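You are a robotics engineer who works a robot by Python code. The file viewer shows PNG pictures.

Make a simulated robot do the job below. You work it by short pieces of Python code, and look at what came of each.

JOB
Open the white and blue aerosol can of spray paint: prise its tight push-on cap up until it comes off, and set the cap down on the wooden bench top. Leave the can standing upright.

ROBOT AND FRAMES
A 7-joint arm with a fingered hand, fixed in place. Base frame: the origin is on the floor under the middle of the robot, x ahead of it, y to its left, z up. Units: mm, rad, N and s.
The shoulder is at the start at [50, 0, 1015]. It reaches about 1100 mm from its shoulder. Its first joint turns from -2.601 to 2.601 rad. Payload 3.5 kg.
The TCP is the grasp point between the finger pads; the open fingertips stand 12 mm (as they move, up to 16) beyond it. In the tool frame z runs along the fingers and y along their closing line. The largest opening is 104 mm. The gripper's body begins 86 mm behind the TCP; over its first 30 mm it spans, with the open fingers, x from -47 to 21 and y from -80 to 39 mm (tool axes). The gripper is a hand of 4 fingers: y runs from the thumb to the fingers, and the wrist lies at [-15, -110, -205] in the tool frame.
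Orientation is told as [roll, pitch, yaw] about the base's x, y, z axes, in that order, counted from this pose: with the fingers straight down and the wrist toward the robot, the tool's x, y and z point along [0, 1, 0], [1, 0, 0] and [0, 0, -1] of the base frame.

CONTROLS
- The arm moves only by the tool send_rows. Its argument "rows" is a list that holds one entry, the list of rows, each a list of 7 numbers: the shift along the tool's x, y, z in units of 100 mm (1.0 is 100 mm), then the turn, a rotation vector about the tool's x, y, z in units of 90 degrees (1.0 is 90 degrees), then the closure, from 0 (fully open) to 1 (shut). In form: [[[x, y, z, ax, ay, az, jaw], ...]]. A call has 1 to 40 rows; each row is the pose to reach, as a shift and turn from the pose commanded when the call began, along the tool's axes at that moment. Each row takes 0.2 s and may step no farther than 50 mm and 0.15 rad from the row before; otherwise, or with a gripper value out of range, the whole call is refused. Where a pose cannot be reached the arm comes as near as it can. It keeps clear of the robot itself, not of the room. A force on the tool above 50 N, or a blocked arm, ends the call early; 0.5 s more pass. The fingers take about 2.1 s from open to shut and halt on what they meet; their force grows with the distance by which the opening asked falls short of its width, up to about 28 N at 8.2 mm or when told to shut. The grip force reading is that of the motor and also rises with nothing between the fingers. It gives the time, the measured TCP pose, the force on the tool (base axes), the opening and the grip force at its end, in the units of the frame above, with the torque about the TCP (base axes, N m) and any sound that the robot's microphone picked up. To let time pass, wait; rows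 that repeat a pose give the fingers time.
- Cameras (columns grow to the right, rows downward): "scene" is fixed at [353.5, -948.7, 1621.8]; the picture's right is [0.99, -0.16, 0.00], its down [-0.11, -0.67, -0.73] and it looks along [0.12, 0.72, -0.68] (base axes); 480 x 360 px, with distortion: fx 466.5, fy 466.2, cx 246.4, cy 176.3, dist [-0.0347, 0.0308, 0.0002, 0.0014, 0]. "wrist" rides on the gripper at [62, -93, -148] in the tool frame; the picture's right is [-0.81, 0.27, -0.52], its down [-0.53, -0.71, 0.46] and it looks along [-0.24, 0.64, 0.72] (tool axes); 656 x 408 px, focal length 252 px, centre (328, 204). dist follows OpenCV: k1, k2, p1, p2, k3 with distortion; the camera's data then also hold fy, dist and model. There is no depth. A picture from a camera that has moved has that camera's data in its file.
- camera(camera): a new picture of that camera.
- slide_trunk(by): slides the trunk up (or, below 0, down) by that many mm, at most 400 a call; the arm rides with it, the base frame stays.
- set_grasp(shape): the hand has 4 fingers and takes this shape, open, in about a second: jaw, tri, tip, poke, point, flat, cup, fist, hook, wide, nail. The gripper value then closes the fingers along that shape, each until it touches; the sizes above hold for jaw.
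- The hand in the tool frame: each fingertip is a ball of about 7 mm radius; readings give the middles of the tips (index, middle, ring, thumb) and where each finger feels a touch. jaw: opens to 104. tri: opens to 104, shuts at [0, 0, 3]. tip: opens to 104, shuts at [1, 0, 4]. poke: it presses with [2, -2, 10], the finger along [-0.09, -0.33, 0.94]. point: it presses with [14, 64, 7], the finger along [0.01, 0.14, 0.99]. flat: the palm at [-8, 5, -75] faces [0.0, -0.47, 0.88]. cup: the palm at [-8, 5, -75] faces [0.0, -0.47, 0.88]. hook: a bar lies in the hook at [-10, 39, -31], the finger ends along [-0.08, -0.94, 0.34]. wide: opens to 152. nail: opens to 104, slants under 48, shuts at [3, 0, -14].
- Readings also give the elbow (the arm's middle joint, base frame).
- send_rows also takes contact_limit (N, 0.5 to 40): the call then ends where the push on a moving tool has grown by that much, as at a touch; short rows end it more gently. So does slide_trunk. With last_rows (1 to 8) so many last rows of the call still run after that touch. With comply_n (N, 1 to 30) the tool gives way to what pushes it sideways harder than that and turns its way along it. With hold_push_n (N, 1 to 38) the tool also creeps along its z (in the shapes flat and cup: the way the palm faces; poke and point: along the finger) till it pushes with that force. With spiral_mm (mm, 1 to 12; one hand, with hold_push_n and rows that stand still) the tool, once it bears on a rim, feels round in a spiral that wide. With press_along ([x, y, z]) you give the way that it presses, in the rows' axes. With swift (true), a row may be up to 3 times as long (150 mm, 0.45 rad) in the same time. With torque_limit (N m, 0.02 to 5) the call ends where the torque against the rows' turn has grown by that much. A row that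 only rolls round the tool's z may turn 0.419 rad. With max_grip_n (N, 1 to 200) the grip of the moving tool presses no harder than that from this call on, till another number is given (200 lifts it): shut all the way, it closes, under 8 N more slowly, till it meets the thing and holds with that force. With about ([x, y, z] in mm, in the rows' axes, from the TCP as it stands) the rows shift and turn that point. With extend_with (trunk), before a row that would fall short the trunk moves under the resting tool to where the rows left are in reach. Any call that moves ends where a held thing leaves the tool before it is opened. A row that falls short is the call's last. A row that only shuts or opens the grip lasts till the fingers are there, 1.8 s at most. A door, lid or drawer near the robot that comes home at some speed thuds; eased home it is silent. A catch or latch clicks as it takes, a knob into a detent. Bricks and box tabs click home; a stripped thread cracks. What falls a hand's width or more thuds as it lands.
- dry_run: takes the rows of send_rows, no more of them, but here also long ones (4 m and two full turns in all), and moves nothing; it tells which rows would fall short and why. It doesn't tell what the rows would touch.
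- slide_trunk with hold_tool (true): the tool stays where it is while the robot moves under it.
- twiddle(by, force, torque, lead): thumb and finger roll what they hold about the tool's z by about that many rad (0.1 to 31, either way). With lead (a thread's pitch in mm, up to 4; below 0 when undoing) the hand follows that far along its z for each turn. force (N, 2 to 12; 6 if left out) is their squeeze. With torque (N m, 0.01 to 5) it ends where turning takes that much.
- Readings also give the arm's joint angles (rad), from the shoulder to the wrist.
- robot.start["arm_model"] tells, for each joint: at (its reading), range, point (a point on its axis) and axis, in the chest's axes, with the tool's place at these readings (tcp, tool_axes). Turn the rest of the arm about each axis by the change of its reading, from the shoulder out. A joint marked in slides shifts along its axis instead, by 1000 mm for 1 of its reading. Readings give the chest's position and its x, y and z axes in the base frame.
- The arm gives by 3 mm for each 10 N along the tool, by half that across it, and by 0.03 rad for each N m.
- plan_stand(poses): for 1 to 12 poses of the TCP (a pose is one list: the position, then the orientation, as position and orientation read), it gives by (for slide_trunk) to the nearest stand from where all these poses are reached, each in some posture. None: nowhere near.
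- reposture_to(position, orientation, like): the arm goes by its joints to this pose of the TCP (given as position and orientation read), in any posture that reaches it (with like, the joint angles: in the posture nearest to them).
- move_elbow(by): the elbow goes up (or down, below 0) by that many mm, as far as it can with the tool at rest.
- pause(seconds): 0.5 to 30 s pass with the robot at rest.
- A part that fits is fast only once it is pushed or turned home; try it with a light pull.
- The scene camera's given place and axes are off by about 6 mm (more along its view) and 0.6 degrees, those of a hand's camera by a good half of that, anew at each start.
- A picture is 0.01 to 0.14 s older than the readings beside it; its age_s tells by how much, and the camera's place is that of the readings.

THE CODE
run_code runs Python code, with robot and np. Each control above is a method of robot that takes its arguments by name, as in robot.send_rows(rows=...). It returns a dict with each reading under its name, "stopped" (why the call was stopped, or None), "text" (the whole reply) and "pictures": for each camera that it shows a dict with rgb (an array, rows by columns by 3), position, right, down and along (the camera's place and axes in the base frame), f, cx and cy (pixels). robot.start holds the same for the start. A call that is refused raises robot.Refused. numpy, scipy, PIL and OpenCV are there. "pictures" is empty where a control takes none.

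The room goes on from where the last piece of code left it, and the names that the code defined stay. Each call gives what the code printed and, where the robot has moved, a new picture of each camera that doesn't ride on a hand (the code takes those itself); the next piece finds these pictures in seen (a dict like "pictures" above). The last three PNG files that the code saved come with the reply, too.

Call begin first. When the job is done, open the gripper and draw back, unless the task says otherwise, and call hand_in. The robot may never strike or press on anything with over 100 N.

Request:
begin()

```text
The code runs in /workdir/runs/start0.
time: 0.0
position: [543.9, -360.1, 1265.7]
orientation: [0.0, 0.0, 0.0]
force: [-0.5, -0.2, 0.7]
wrist_torque: [0.0, 0.01, -0.04]
grip_width: 103.5
grasp_force: 0.0
shape: jaw
fingertips: [[5.8, 57.9, 2.7], [-11.5, 59.1, 3.7], [-28.1, 59.4, -0.2], [-0.3, -59.6, 1.6]]
joint angles: [0.773, 2.274, 0.103, 0.201, 0.442, -1.761, -0.572]
elbow: [380.4, -323.8, 1405.7]
trunk travel left (down, up): [-500.0, 210.0]
chest position: [-0.8, -0.4, 1014.6]
chest axes: [[1.0, -0.0002, 0.0006], [0.0002, 1.0, 0.0001], [-0.0006, -0.0001, 1.0]]
at 0 s; pictures: scene
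```

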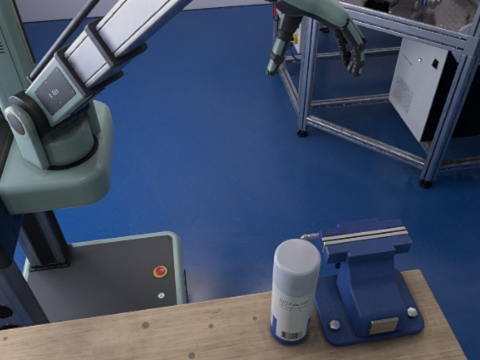

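```python
from PIL import Image
import json
for k,v in robot.start.items():
    if k not in ('pictures','text'): print(k, v)
def save(p,name,s=2):
    im=Image.fromarray(p['rgb']); im=im.resize((im.width*s,im.height*s),Image.LANCZOS); im.save(name)
r=robot.camera(camera='scene'); ps=r['pictures']['scene']; save(ps,'scene.png',3)
print({k:v for k,v in ps.items() if k!='rgb'})
r=robot.camera(camera='wrist'); pw=r['pictures']['wrist']; save(pw,'wrist.png',2)
print({k:v for k,v in pw.items() if k!='rgb'})
```

```text
stopped None
time 0.0
position [543.9, -360.1, 1265.7]
orientation [0.0, 0.0, 0.0]
force [-0.5, -0.2, 0.7]
wrist_torque [0.0, 0.01, -0.04]
grip_width 103.5
grasp_force 0.0
shape jaw
fingertips [[5.8, 57.9, 2.7], [-11.5, 59.1, 3.7], [-28.1, 59.4, -0.2], [-0.3, -59.6, 1.6]]
joint angles [0.773, 2.274, 0.103, 0.201, 0.442, -1.761, -0.572]
elbow [380.4, -323.8, 1405.7]
trunk travel left (down, up) [-500.0, 210.0]
chest position [-0.8, -0.4, 1014.6]
chest axes [[1.0, -0.0002, 0.0006], [0.0002, 1.0, 0.0001], [-0.0006, -0.0001, 1.0]]
arm_model {'at': [0.77283, 2.27504, 0.1035, 0.20124, 0.44192, -1.76051, -0.57247], 'range': [[-2.56563, 2.56563], [0.66323, 2.40855], [0.0, 0.24435], [0.0, 0.24435], [-2.86234, 2.86234], [-2.00713, 2.00713], [-3.00197, 3.00197]], 'point': [[50.5, 0.1, -129.4], [50.6, 0.1, 0.6], [259.9, -203.9, 248.8], [380.8, -321.6, 392.0], [380.8, -321.6, 392.0], [435.4, -374.8, 456.7], [474.5, -374.8, 404.8]], 'axis': [[-0.0006, -0.0001, -1.0], [-0.6981, -0.716, 0.0005], [0.546, -0.532, 0.6472], [0.546, -0.532, 0.6472], [0.546, -0.532, 0.6472], [-0.433, -0.8405, -0.3256], [0.6013, -0.0003, -0.799]], 'slides': [False, False, True, True, False, False, False], 'tcp': [545.7, -359.8, 251.4], 'tool_axes': [[0.0002, 1.0, -0.0002], [1.0, -0.0002, -0.0007], [-0.0007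, -0.0002, -1.0]]}
{'position': array([ 353.5, -948.7, 1621.8]), 'right': array([ 0.9873, -0.159 ,  0.    ]), 'down': array([-0.1083, -0.6726, -0.7321]), 'along': array([ 0.1164,  0.7227, -0.6812]), 'f': 466.5, 'cx': 246.4, 'cy': 176.3, 'fy': 466.2, 'dist': array([-0.0347,  0.0308,  0.0002,  0.0014,  0.    ]), 'model': 'radial', 'age_s': 0.033}
{'position': array([ 452. , -297.4, 1413.4]), 'right': array([ 0.2747, -0.8108,  0.5168]), 'down': array([-0.7122, -0.5327, -0.4572]), 'along': array([ 0.646 , -0.2425, -0.7238]), 'f': 251.8, 'cx': 328.0, 'cy': 204.0, 'age_s': 0.048}
at 0 s; pictures: scene.png, wrist.png
```

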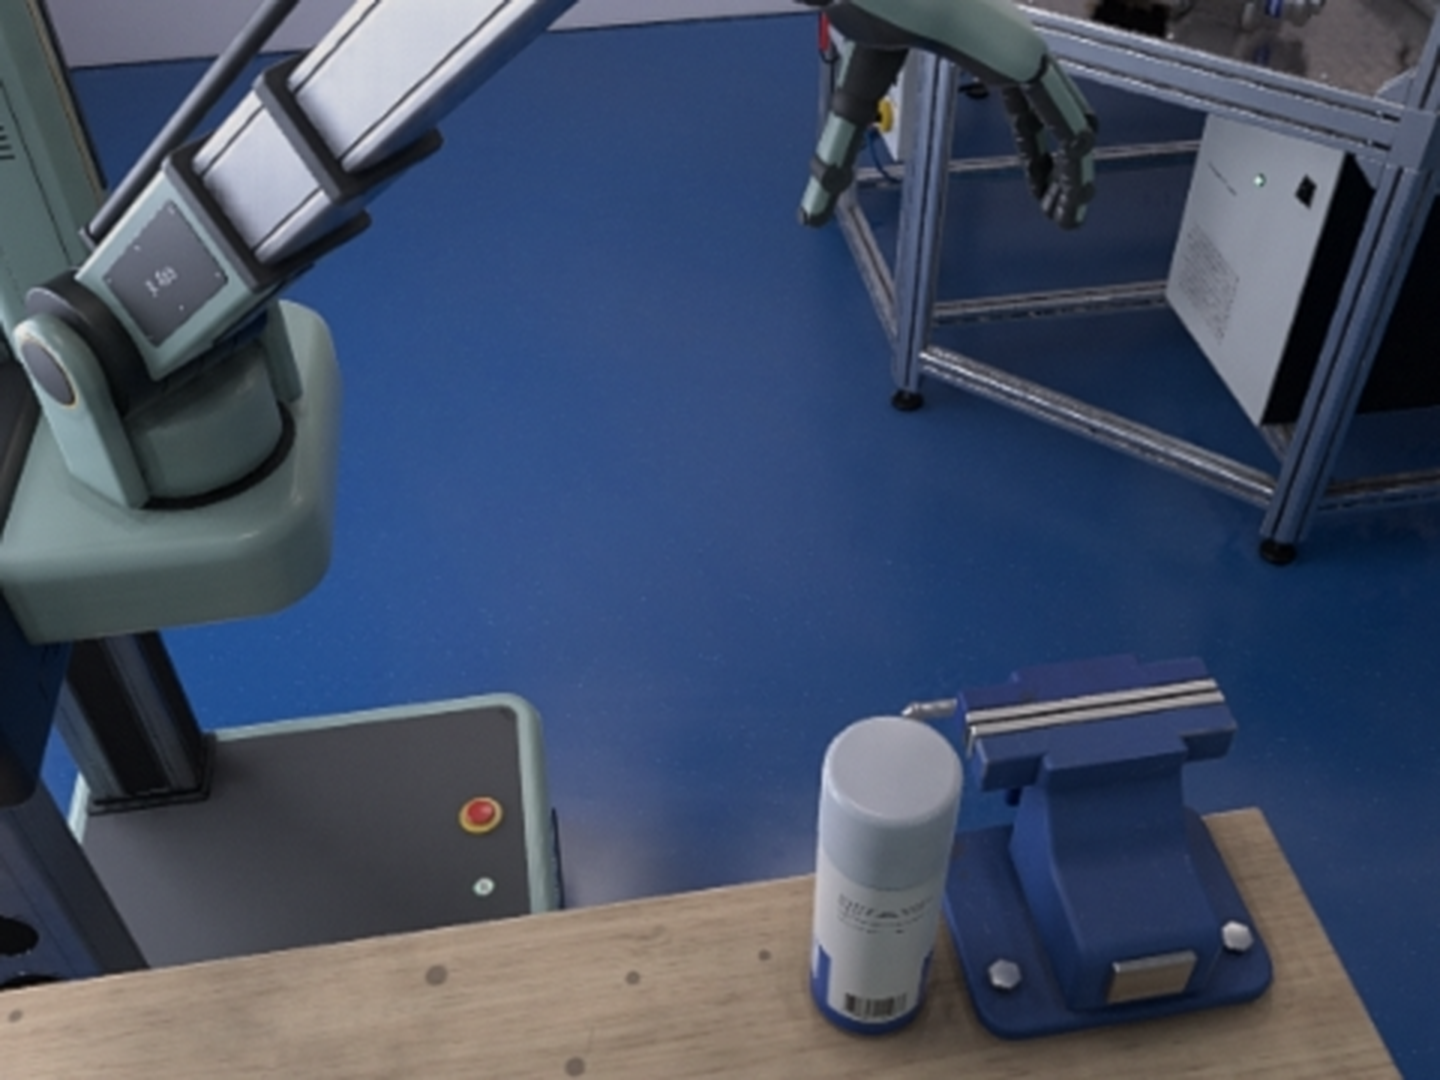

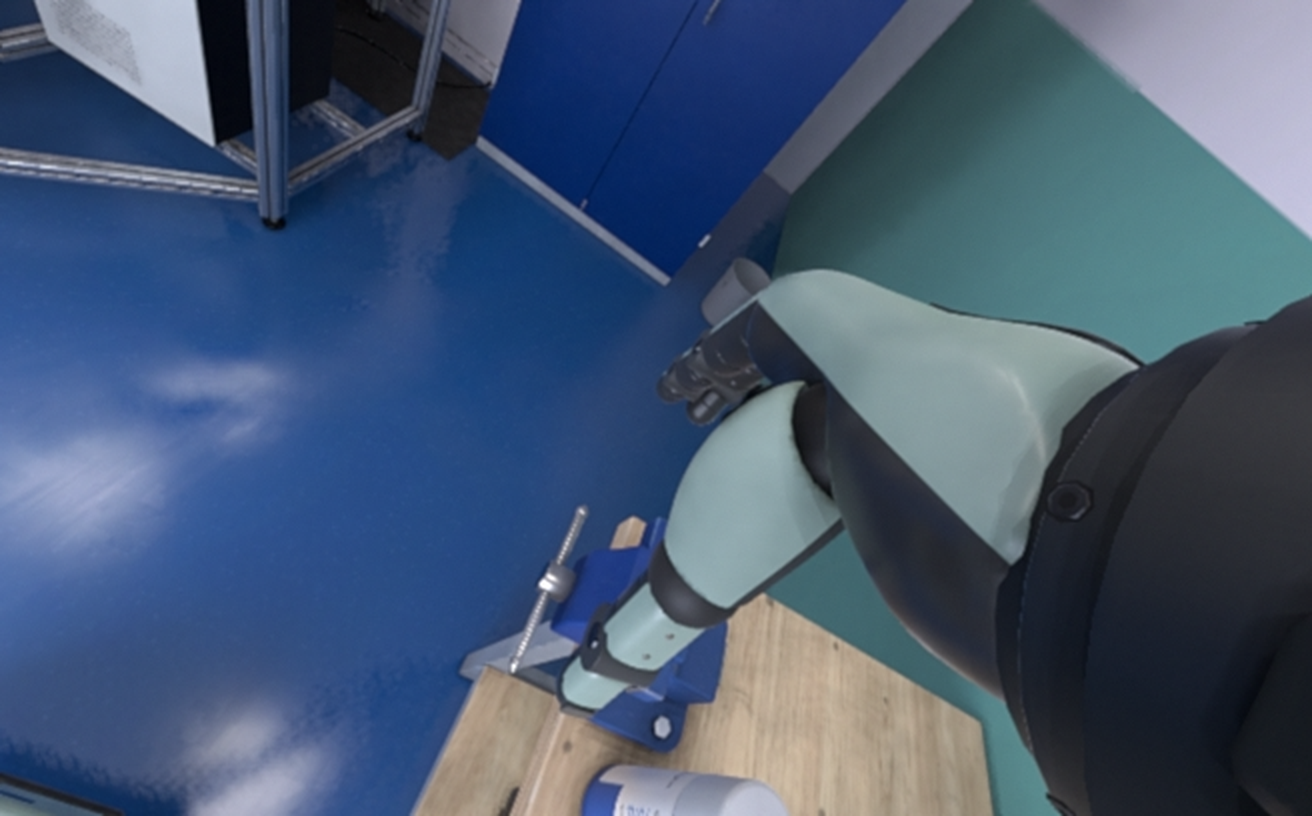

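```python
from scipy.spatial.transform import Rotation as Rot, Slerp
import cv2
R0=np.array([[0,1,0],[1,0,0],[0,0,-1]],float).T
def Rm(o): return Rot.from_euler('xyz',o).as_matrix()@R0
def Ori(R): return Rot.from_matrix(R@R0.T).as_euler('xyz')
S={'p':np.array(robot.start['position'],float),'R':Rm(robot.start['orientation']),'jaw':0.0,'last':robot.start}
def show(r):
    print({k:r.get(k) for k in ('stopped','time','position','orientation','force','wrist_torque','grip_width','grasp_force','joint angles')})
    extra={k:v for k,v in r.items() if k not in ('stopped','time','position','orientation','force','wrist_torque','grip_width','grasp_force','joint angles','text','pictures','chest axes','shape','elbow','chest position','trunk travel left (down, up)')}
    print('   ',extra)
def mkrows(p,R,jaw=None,step=30,astep=0.1,p0=None,Rs=None):
    p0=S['p'] if p0 is None else p0; Rs=S['R'] if Rs is None else Rs
    jaw=S['jaw'] if jaw is None else jaw
    d=Rs.T@(np.array(p,float)-p0); rv=Rot.from_matrix(Rs.T@R).as_rotvec()
    n=int(max(1,np.ceil(np.linalg.norm(d)/step),np.ceil(np.linalg.norm(rv)/astep)))
    return [list(map(float,list(d*k/n/100)+list(rv*k/n/(np.pi/2))+[jaw])) for k in range(1,n+1)]
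def sync(r):
    S['p']=np.array(r['position'],float); S['R']=Rm(r['orientation']); S['last']=r
def goto(p=None,R=None,jaw=None,step=30,astep=0.1,hold=0,quiet=False,**kw):
    p=S['p'] if p is None else np.array(p,float); R=S['R'] if R is None else R
    rows=mkrows(p,R,jaw,step,astep); rows+= [rows[-1]]*hold
    assert len(rows)<=40, len(rows)
    r=robot.send_rows(rows=[rows],**kw)
    if jaw is not None: S['jaw']=jaw
    if r['stopped'] or np.linalg.norm(np.array(r['position'])-p)>12: sync(r); print('SYNC',r['text'])
    else: S['p']=p.copy(); S['R']=R.copy(); S['last']=r
    if not quiet: show(r)
    return r
def dry(p,R):
    rows=mkrows(p,R,step=40,astep=0.14)
    r=robot.dry_run(rows=[rows]); print(r['text'])
def cam(name,fn=None,s=2):
    p=robot.camera(camera=name)['pictures'][name]
    if fn: save(p,fn,s)
    return p
def ray(p,u,v):
    if 'dist' in p:
        K=np.array([[p['f'],0,p['cx']],[0,p.get('fy',p['f']),p['cy']],[0,0,1]])
        x,y=cv2.undistortPoints(np.array([[[u,v]]],float),K,np.array(p['dist']))[0,0]
    else: x=(u-p['cx'])/p['f']; y=(v-p['cy'])/p['f']
    d=p['along']+x*p['right']+y*p['down']; return np.array(p['position']),d/np.linalg.norm(d)
def onz(p,u,v,z):
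    o,d=ray(p,u,v); return o+d*(z-o[2])/d[2]
def proj(p,X):
    X=np.atleast_2d(np.array(X,float))-p['position']; c=np.stack([X@p['right'],X@p['down'],X@p['along']],1)
    K=np.array([[p['f'],0,p['cx']],[0,p.get('fy',p['f']),p['cy']],[0,0,1]])
    return cv2.projectPoints(c,np.zeros(3),np.zeros(3),K,np.array(p.get('dist',np.zeros(5)),float))[0][:,0]
def tri(obs):
    A=np.zeros((3,3));b=np.zeros(3)
    for p,u,v in obs:
        o,d=ray(p,u,v);M=np.eye(3)-np.outer(d,d);A+=M;b+=M@o
    X=np.linalg.solve(A,b); return X,[np.round(proj(p,X)[0]-[u,v],1) for p,u,v in obs]
dry([480,-400,1290],Rm([0,0,-np.pi/2]))
dry([400,-450,1290],Rm([0,0,-2.0]))
```

```text
every row is in reach
fingertips at the last pose, as now bent (base frame): [[487.0, -458.0, 1287.0], [470.0, -459.0, 1286.0], [453.0, -459.0, 1290.0], [481.0, -341.0, 1288.0]]
every row is in reach
fingertips at the last pose, as now bent (base frame): [[382.0, -505.0, 1287.0], [367.0, -499.0, 1286.0], [351.0, -492.0, 1290.0], [426.0, -396.0, 1288.0]]
at 0 s; pictures: scene
```

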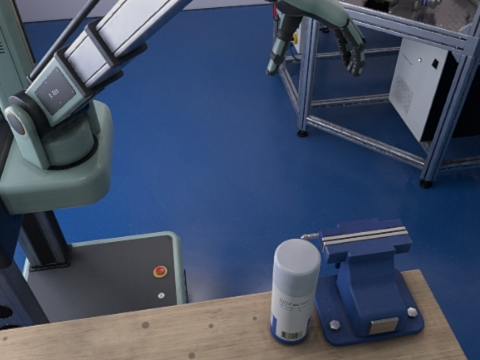

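```python
r=goto([400,-430,1270],Rm([0,0,-np.pi/2]))
w1=cam('wrist','w1.png')
```

```text
{'stopped': None, 'time': 4.7, 'position': [402.3, -430.9, 1271.4], 'orientation': [0.001, 0.0, -1.567], 'force': [-0.2, 0.3, -0.3], 'wrist_torque': [0.01, -0.01, 0.0], 'grip_width': 103.5, 'grasp_force': 0.0, 'joint angles': [0.759, 2.353, 0.082, 0.173, -0.468, -1.841, 0.562]}
    {'fingertips': [[5.8, 57.9, 2.7], [-11.5, 59.1, 3.7], [-28.1, 59.4, -0.2], [-0.3, -59.6, 1.6]], "joints allow a turn about the tool's z of": [0.349, -1.745]}
at 5 s; pictures: scene, w1.png
```

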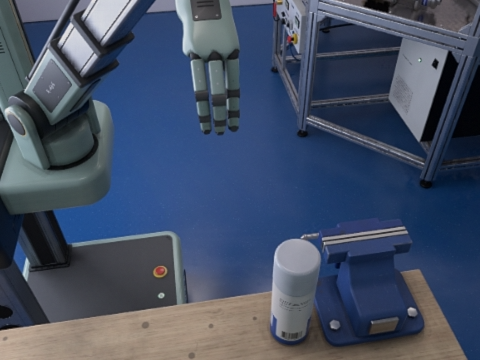

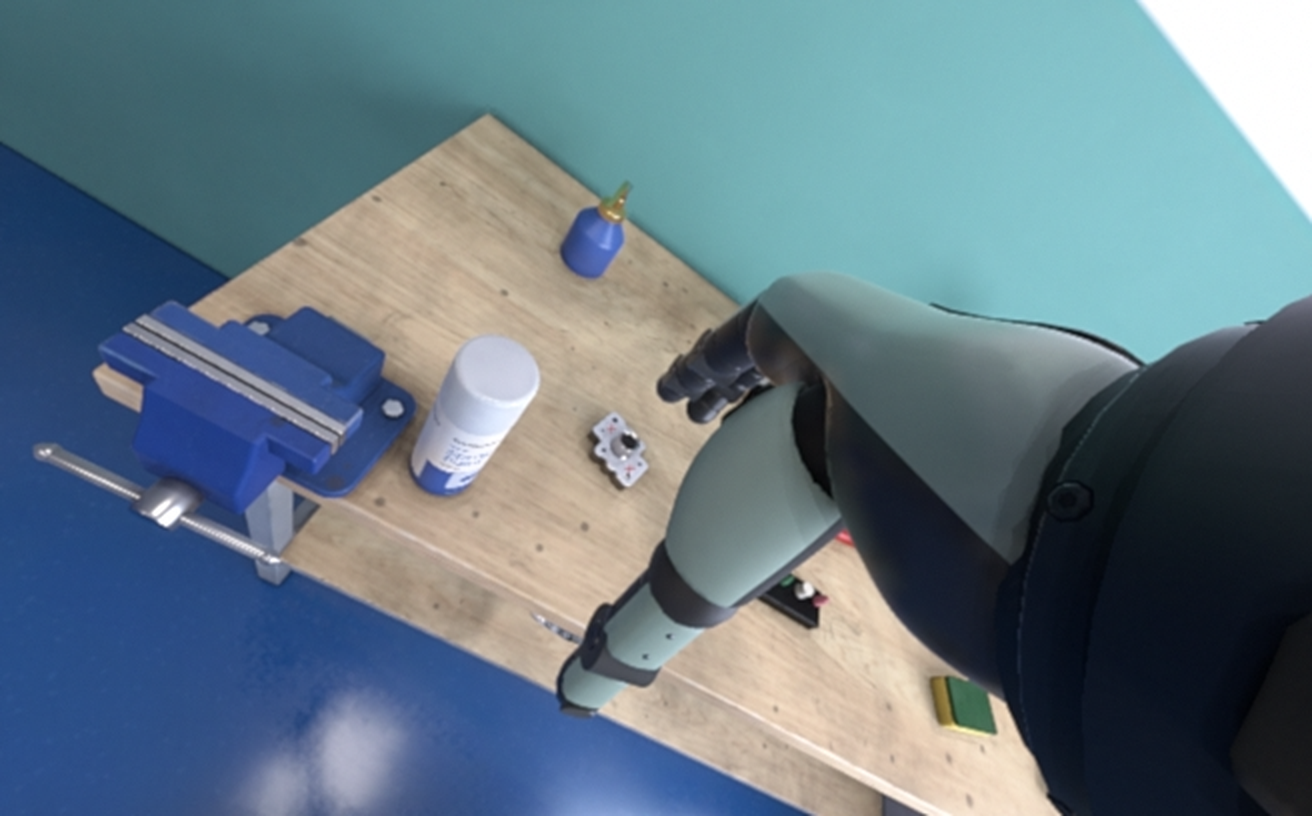

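```python
dry([150,-500,1270],Rm([0,0,-2.5]))
dry([250,-500,1270],Rm([0,0,-2.6]))
```

```text
would fall short: row 6, 7 (row 6: joint 2, 6 at its end (1 is at the shoulder); short by 21.0 mm and 0.087 rad; the last pose is in reach with the trunk moved by 50.0 mm; with extend_with the robot looks for a place from which the rows are in reach)
fingertips at the last pose, as now bent (base frame): [[108.0, -539.0, 1267.0], [97.0, -526.0, 1266.0], [87.0, -513.0, 1270.0], [198.0, -465.0, 1268.0]]
would fall short: row 5, 6, 7, 8 (row 5: joint 6 at its end (1 is at the shoulder); short by 7.0 mm and 0.052 rad; the last pose is in reach with the trunk moved by 200.0 mm; with extend_with the robot looks for a place from which the rows are in reach)
fingertips at the last pose, as now bent (base frame): [[204.0, -535.0, 1267.0], [195.0, -521.0, 1266.0], [186.0, -506.0, 1270.0], [302.0, -469.0, 1268.0]]
at 5 s; pictures: scene
```

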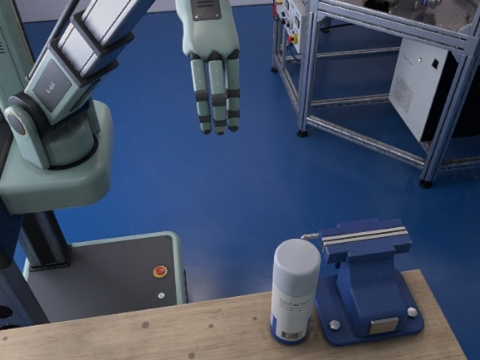

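```python
dry([120,-560,1250],Rm([0,0,-2.0]))
r=goto([120,-560,1250],Rm([0,0,-2.0]))
w2=cam('wrist','w2.png')
```

```text
every row is in reach
fingertips at the last pose, as now bent (base frame): [[102.0, -615.0, 1247.0], [87.0, -609.0, 1246.0], [71.0, -602.0, 1250.0], [146.0, -506.0, 1248.0]]
{'stopped': None, 'time': 7.6, 'position': [122.1, -559.5, 1250.8], 'orientation': [0.003, 0.002, -1.998], 'force': [0.2, 0.1, 0.4], 'wrist_torque': [0.0, 0.03, -0.02], 'grip_width': 103.5, 'grasp_force': 0.1, 'joint angles': [1.344, 2.332, 0.079, 0.162, -0.382, -1.777, 0.468]}
    {'fingertips': [[5.8, 57.9, 2.7], [-11.5, 59.1, 3.7], [-28.1, 59.4, -0.2], [-0.3, -59.6, 1.6]], "joints allow a turn about the tool's z of": [0.524, -1.571]}
at 8 s; pictures: scene, w2.png
```

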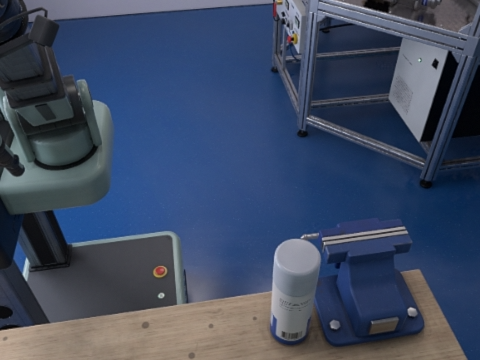

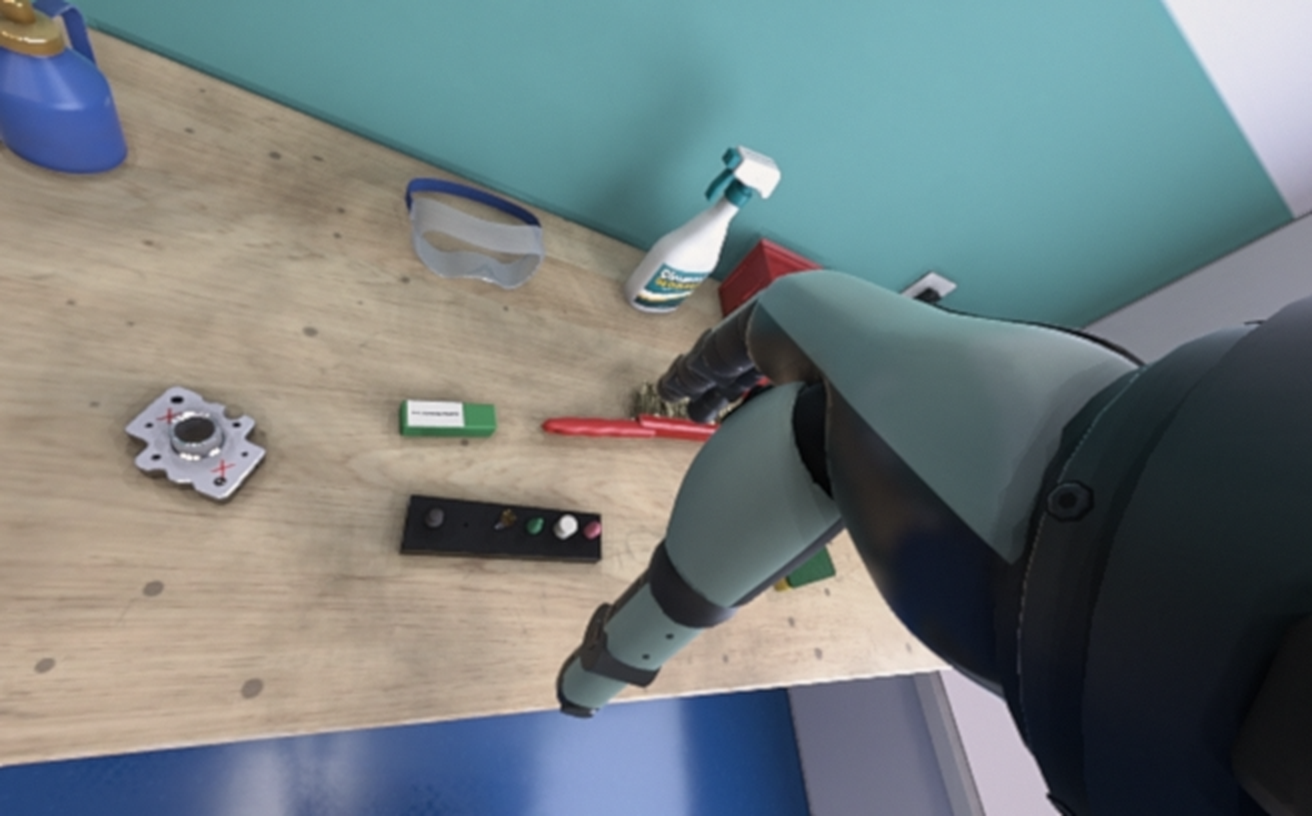

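```python
print('cap top',tri([(ps,891/3,768/3),(w1,497/2,369/2)]))
print('bolt',tri([(ps,1004/3,974/3),(w1,393/2,408/2)]))
print('knot1',tri([(ps,574/3,1066/3),(w1,584/2,526/2),(w2,153/2,588/2)]))
print('knot2',tri([(ps,632/3,977/3),(w1,539/2,547/2),(w2,44/2,665/2)]))
print('knot3',tri([(ps,436/3,974/3),(w2,252/2,688/2)]))
r=goto([400,-470,1230],Rm([0,0,-np.pi/2]))
r=goto([400,-480,1080],Rm([0,0,-np.pi/2]))
w3=cam('wrist','w3.png')
```

```text
cap top (array([ 486.25753921, -566.04554901, 1099.05830304]), [array([-0.1,  0. ]), array([-0. , -0.1])])
bolt (array([ 556.91987079, -584.9487993 ,  925.08148176]), [array([-0.8,  0.2]), array([-0.6, -0.5])])
knot1 (array([ 321.99801618, -589.86582002,  901.87381217]), [array([0.3, 0.7]), array([ 0.7, -0.9]), array([-0.7,  2.4])])
knot2 (array([ 358.41752517, -543.3487166 ,  903.19356312]), [array([0.4, 0.7]), array([ 0.8, -0.9]), array([-0.9,  2.8])])
knot3 (array([ 249.43546034, -525.79411139,  907.91107385]), [array([-0.,  0.]), array([-0.,  0.])])
{'stopped': None, 'time': 10.2, 'position': [400.9, -469.4, 1230.8], 'orientation': [0.002, -0.003, -1.575], 'force': [0.0, 0.4, 0.2], 'wrist_torque': [0.01, 0.03, -0.02], 'grip_width': 103.5, 'grasp_force': 0.1, 'joint angles': [0.815, 2.279, 0.086, 0.162, -0.436, -1.756, 0.562]}
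    {'fingertips': [[5.8, 57.9, 2.7], [-11.5, 59.1, 3.7], [-28.1, 59.4, -0.2], [-0.3, -59.6, 1.6]], "joints allow a turn about the tool's z of": [0.524, -1.571]}
{'stopped': None, 'time': 12.0, 'position': [400.2, -479.2, 1080.8], 'orientation': [0.004, -0.002, -1.575], 'force': [-0.9, 0.1, 0.3], 'wrist_torque': [-0.01, 0.01, -0.01], 'grip_width': 103.6, 'grasp_force': 0.0, 'joint angles': [0.831, 2.068, 0.047, 0.12, -0.421, -1.559, 0.639]}
    {'fingertips': [[5.8, 57.9, 2.7], [-11.5, 59.1, 3.7], [-28.1, 59.4, -0.2], [-0.3, -59.6, 1.6]], "joints allow a turn about the tool's z of": [0.873, -1.571]}
at 12 s; pictures: scene, w3.png
```

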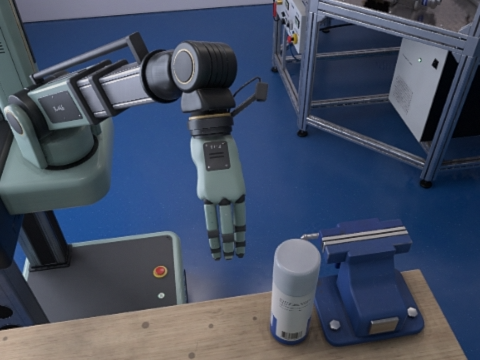

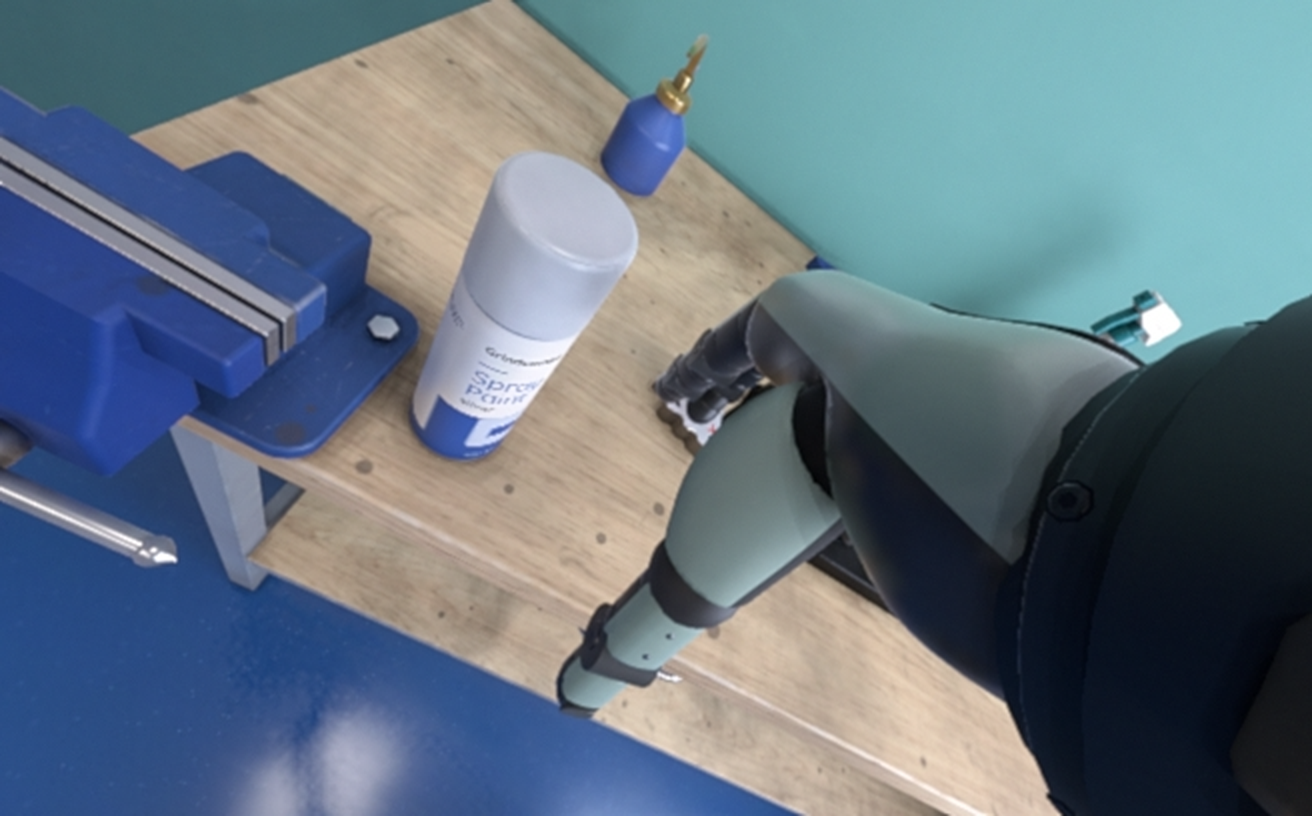

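```python
def crop(p,box,s,fn,circles=(),pts=()):
    im=Image.fromarray(p['rgb']).crop(box); im=im.resize((im.width*s,im.height*s),Image.BICUBIC)
    a=np.array(im).copy()
    for (cx,cy,cz,rad) in circles:
        t=np.linspace(0,2*np.pi,60)
        uv=proj(p,np.stack([cx+rad*np.cos(t),cy+rad*np.sin(t),cz+0*t],1))
        for u,v in uv: cv2.circle(a,(int((u+0.5-box[0])*s),int((v+0.5-box[1])*s)),1,(255,0,0),-1)
    for X in pts:
        u,v=proj(p,X)[0]; cv2.circle(a,(int((u+0.5-box[0])*s),int((v+0.5-box[1])*s)),3,(0,255,0),-1)
    Image.fromarray(a).save(fn)
print(tri([(ps,891/3,768/3),(w1,497/2,369/2),(w3,568/2,208/2)]))
print(tri([(w1,539/2,547/2),(w3,600/2,538/2)]), tri([(w1,584/2,526/2),(w3,659/2,509/2)]))
C=[(486,-566,1099,32.5),(486,-566,1045,32.5),(486,-566,902,32.5)]
crop(w3,(190,60,340,250),6,'c1.png',C)
crop(ps,(250,225,350,355),8,'c2.png',C)
crop(w3,(190,60,340,250),6,'c3.png')
```

```text
(array([ 485.97613385, -566.15516994, 1099.25772279]), [array([-0.2,  0. ]), array([ 0.2, -0.1]), array([-0.7, -0.2])])
(array([ 360.99671277, -538.31984997,  911.24071023]), [array([-0. , -0.3]), array([0. , 0.5])]) (array([ 325.95797506, -581.98763804,  913.29378549]), [array([-0. , -0.2]), array([0. , 0.2])])
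at 12 s; pictures: c1.png, c2.png, c3.png
```

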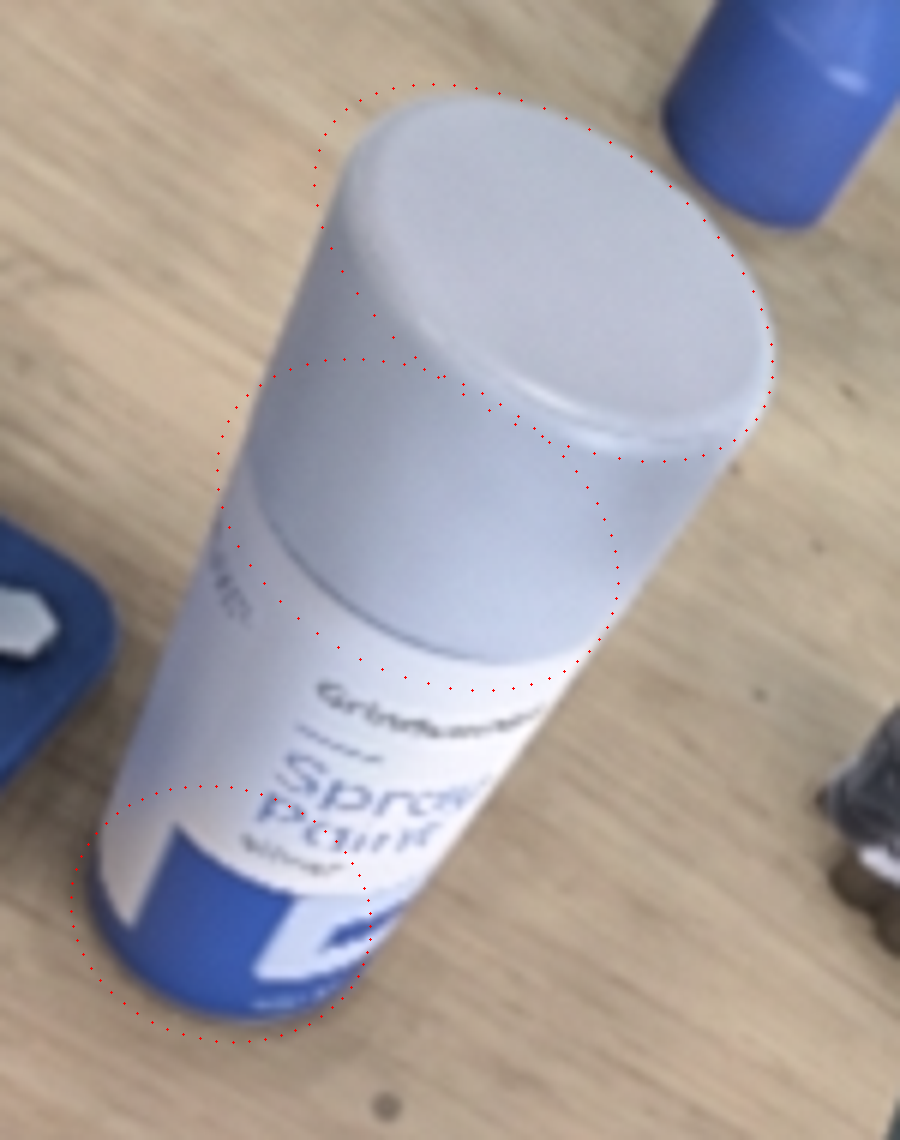

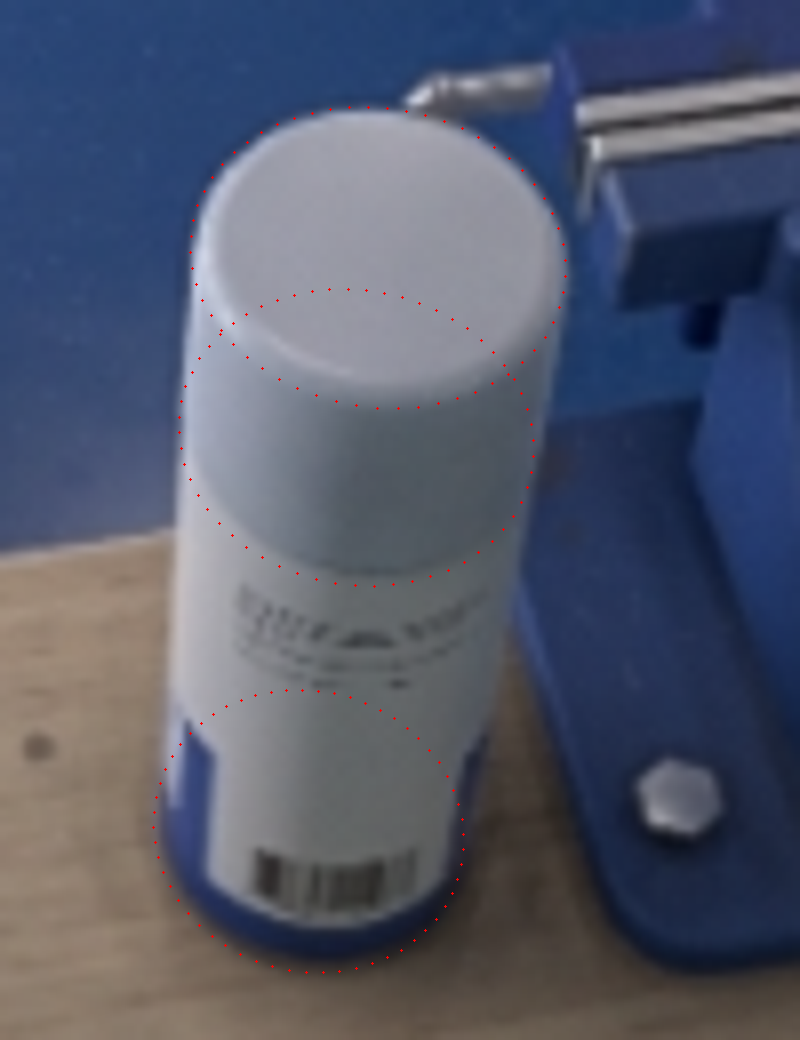

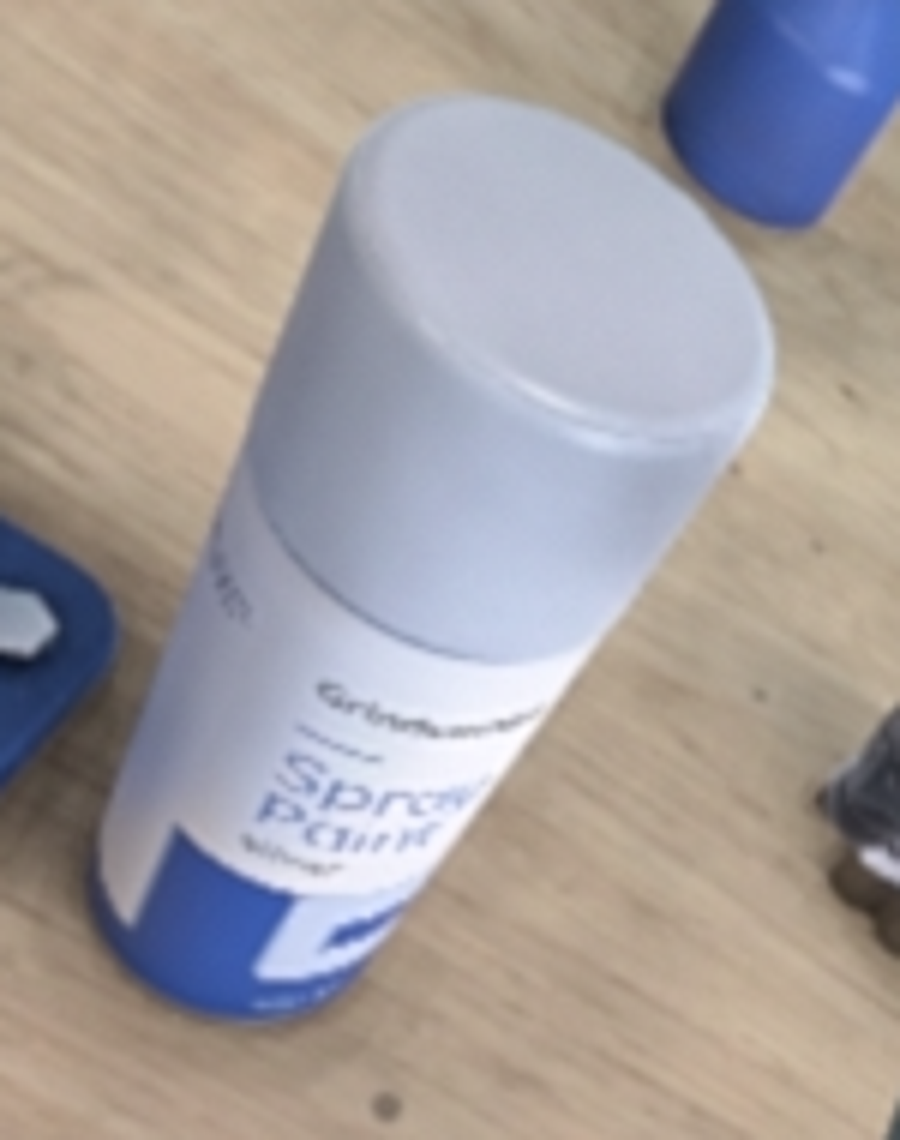

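```python
r=goto([400,-480,1150])
r=robot.set_grasp(shape='tri'); show(r)
r=goto([487,-566,1150],hold=2)
w4=cam('wrist','w4.png')
C=[(485,-566,1099,31.5),(485,-566,1049,31.5),(485,-566,905,31.5)]
crop(w4,(200,180,440,408),4,'c1.png',C)
```

```text
{'stopped': None, 'time': 13.1, 'position': [400.8, -478.6, 1149.1], 'orientation': [0.004, -0.003, -1.575], 'force': [-0.1, -0.4, -1.3], 'wrist_torque': [-0.02, -0.02, 0.01], 'grip_width': 103.6, 'grasp_force': 0.1, 'joint angles': [0.831, 2.169, 0.066, 0.138, -0.421, -1.651, 0.597]}
    {'fingertips': [[5.8, 57.9, 2.7], [-11.5, 59.1, 3.7], [-28.1, 59.4, -0.2], [-0.3, -59.6, 1.6]], "joints allow a turn about the tool's z of": [0.698, -1.571]}
{'stopped': None, 'time': 14.0, 'position': [400.8, -478.5, 1149.0], 'orientation': [0.004, -0.002, -1.575], 'force': [-0.8, 0.5, 0.3], 'wrist_torque': [0.01, -0.01, 0.0], 'grip_width': 102.2, 'grasp_force': 0.0, 'joint angles': [0.831, 2.169, 0.066, 0.138, -0.422, -1.653, 0.597]}
    {'fingertips': [[7.3, 57.7, 3.7], [-9.4, 59.0, 4.5], [-25.1, -7.7, -51.9], [0.1, -60.1, 2.3]]}
{'stopped': None, 'time': 15.7, 'position': [488.4, -567.0, 1150.2], 'orientation': [0.002, -0.002, -1.575], 'force': [-0.4, -0.6, -0.8], 'wrist_torque': [0.0, 0.0, 0.0], 'grip_width': 102.2, 'grasp_force': 0.0, 'joint angles': [0.822, 2.072, 0.12, 0.19, -0.424, -1.566, 0.644]}
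    {'mean force': [0.59, -0.3, -0.15], 'fingertips': [[7.3, 57.7, 3.7], [-9.4, 59.0, 4.5], [-25.5, -6.9, -55.7], [0.1, -60.1, 2.3]], "joints allow a turn about the tool's z of": [0.873, -1.745]}
at 16 s; pictures: scene, w4.png, c1.png
```

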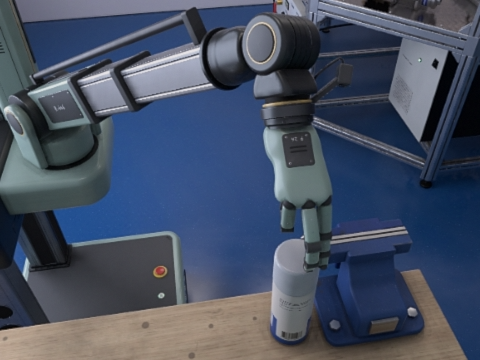

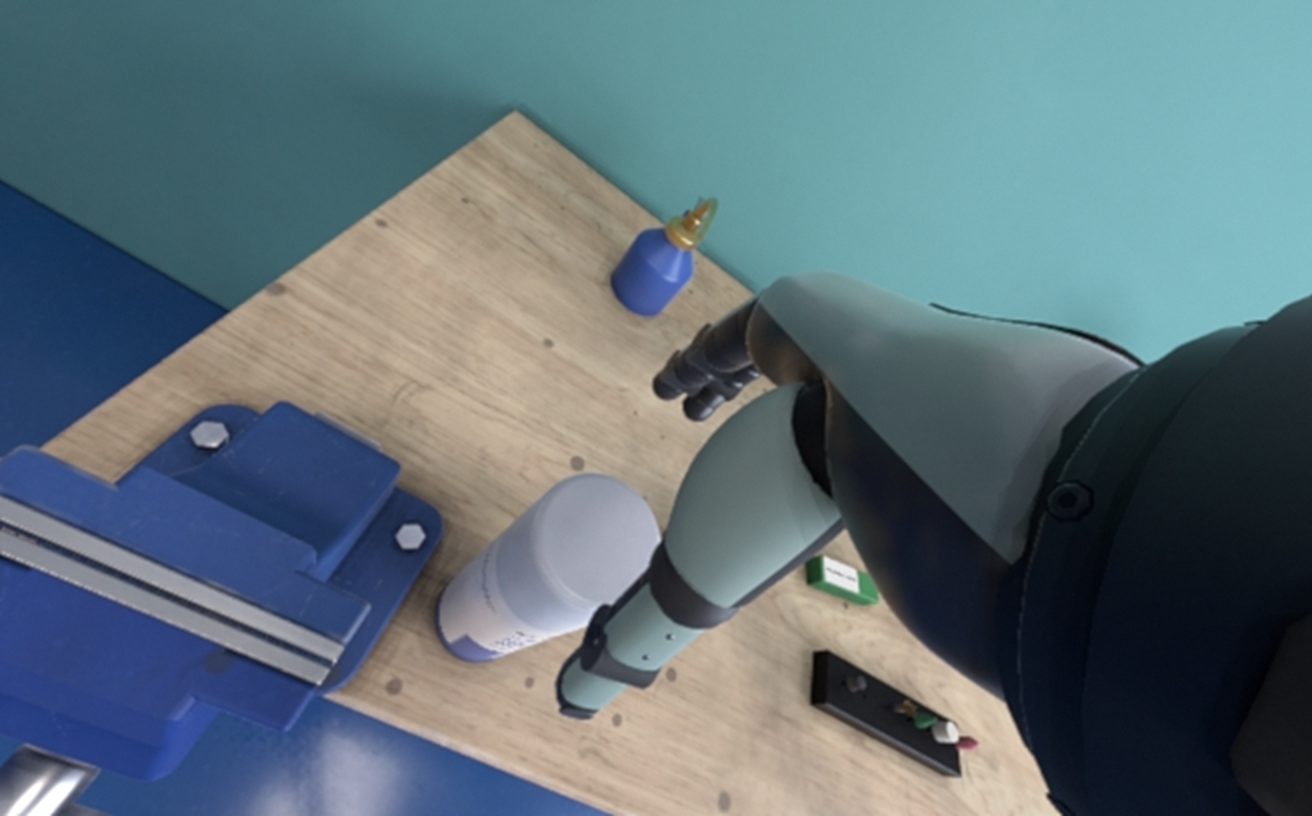

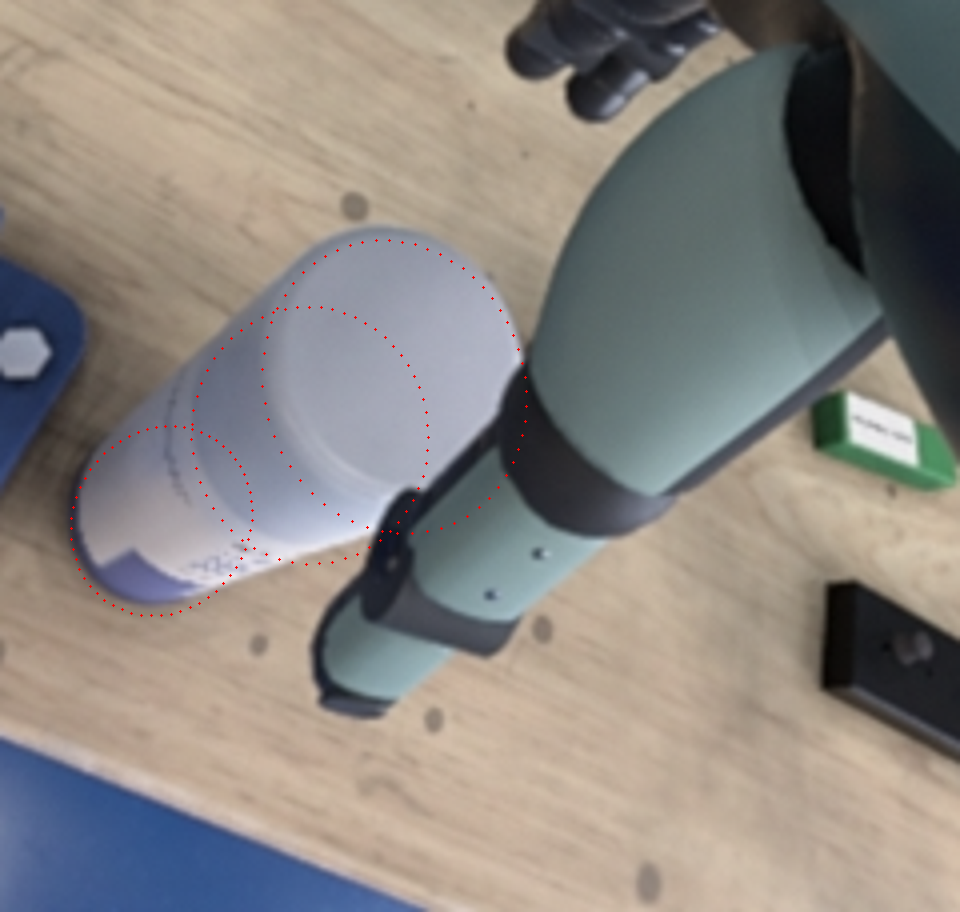

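```python
r=S['last']
def tips(r): return np.array(r['position'])+np.array(r['fingertips'])@Rm(r['orientation']).T
T=tips(r); print(T)
crop(w4,(260,150,400,380),5,'c1.png',pts=T)
crop(seen['scene'],(260,190,350,300),8,'c2.png',pts=T)
# silhouette fit
from scipy.optimize import least_squares
def side_res(p,u,v,cx,cy,rad):
    o,d=ray(p,u,v); n=np.array([-d[1],d[0]]); n/=np.linalg.norm(n)
    return abs(n@(np.array([cx,cy])-o[:2]))-rad
def c2p(box,s,x,y): return box[0]+x/s-0.5, box[1]+y/s-0.5
obs=[(w3,*c2p((190,60),6,x,y)) for x,y in [(300,290),(245,450),(150,690),(690,515),(600,640),(470,815)]]
obs+=[(w4,*c2p((200,180),4,x,y)) for x,y in [(255,298),(160,390),(345,546),(250,576)]]
f=least_squares(lambda q:[side_res(p,u,v,*q) for p,u,v in obs],[485,-566,32]); print(f.x,f.fun)
rim=[c2p((190,60),6,x,y) for x,y in [(290,552),(380,622),(500,662)]]
for u,v in rim:
    g=least_squares(lambda z:[np.linalg.norm(onz(w3,u,v,z[0])[:2]-f.x[:2])-f.x[2]],[1055]); print('rim z',g.x)
for u,v in [c2p((190,60),6,x,y) for x,y in [(150,990),(240,1022),(300,1015)]]:
    g=least_squares(lambda z:[np.linalg.norm(onz(w3,u,v,z[0])[:2]-f.x[:2])-f.x[2]],[915]); print('bottom z',g.x)
```

```text
[[ 495.4647391  -624.73746328 1146.63001468]
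 [ 478.76104828 -625.96892171 1145.79921797]
 [ 462.81835042 -559.88111662 1205.83497735]
 [ 488.75721905 -506.90569046 1147.78000928]]
[ 485.29307209 -571.36569998   32.17555566] [-0.74208125 -1.00077377  0.51549944  0.07476674 -0.01518554 -0.81462877
  0.72944149  0.33161222  0.81085743  0.11049199]
rim z [1047.17349592]
rim z [1048.00733926]
rim z [1046.98072896]
bottom z [902.3995029]
bottom z [902.56356127]
bottom z [902.75382558]
at 16 s; pictures: c1.png, c2.png
```

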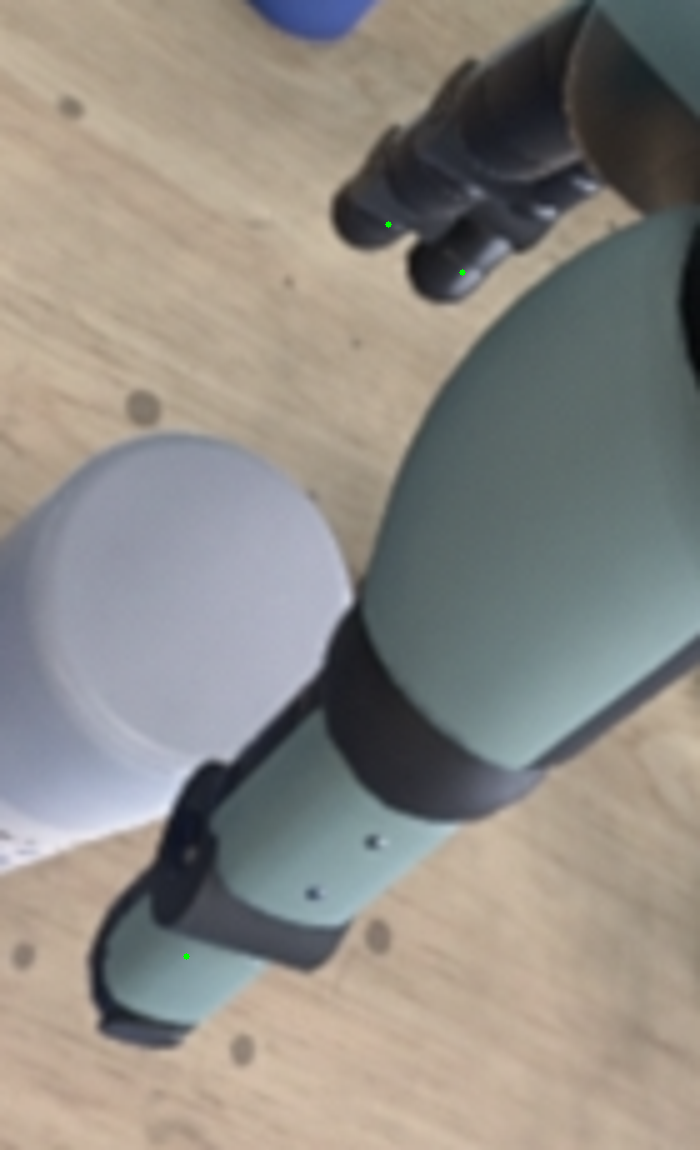

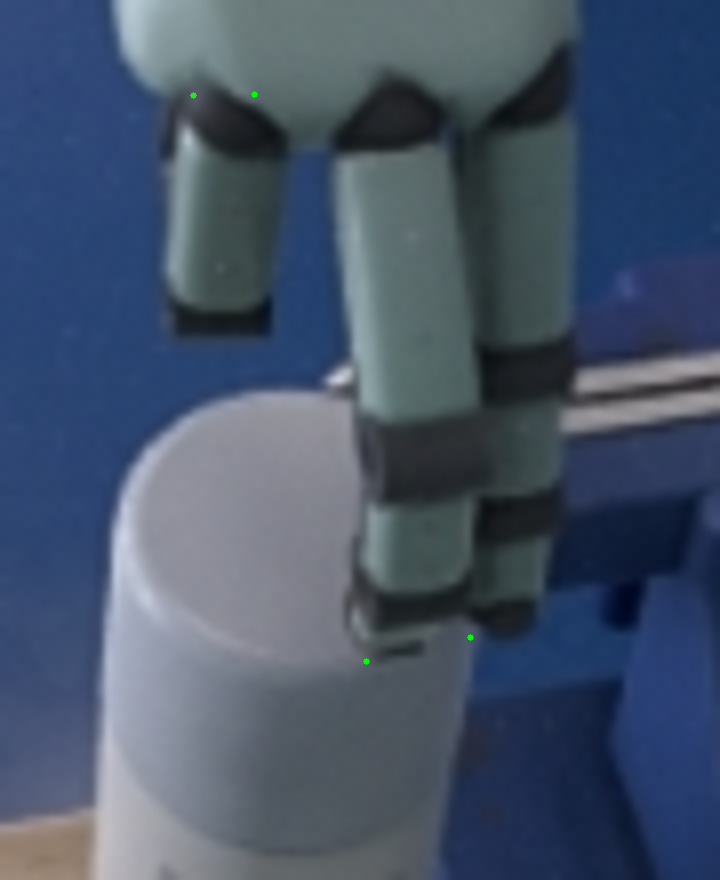

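```python
r=goto([482,-570,1130],quiet=True)
r=goto([482,-570,1073],step=10,contact_limit=4,hold=2)
w5=cam('wrist','w5.png')
crop(cam('scene'),(240,200,360,355),6,'c2.png')
```

```text
{'stopped': None, 'time': 19.5, 'position': [484.2, -570.4, 1072.6], 'orientation': [0.002, -0.002, -1.575], 'force': [-1.1, -0.5, 0.2], 'wrist_torque': [-0.04, 0.0, -0.02], 'grip_width': 102.2, 'grasp_force': 0.1, 'joint angles': [0.831, 1.97, 0.103, 0.171, -0.422, -1.47, 0.679]}
    {'mean force': [0.38, -0.26, 0.33], 'fingertips': [[7.3, 57.7, 3.7], [-9.4, 59.0, 4.5], [-25.5, -6.9, -55.7], [0.1, -60.1, 2.3]], "joints allow a turn about the tool's z of": [1.047, -1.745]}
at 19 s; pictures: scene, w5.png, c2.png
```

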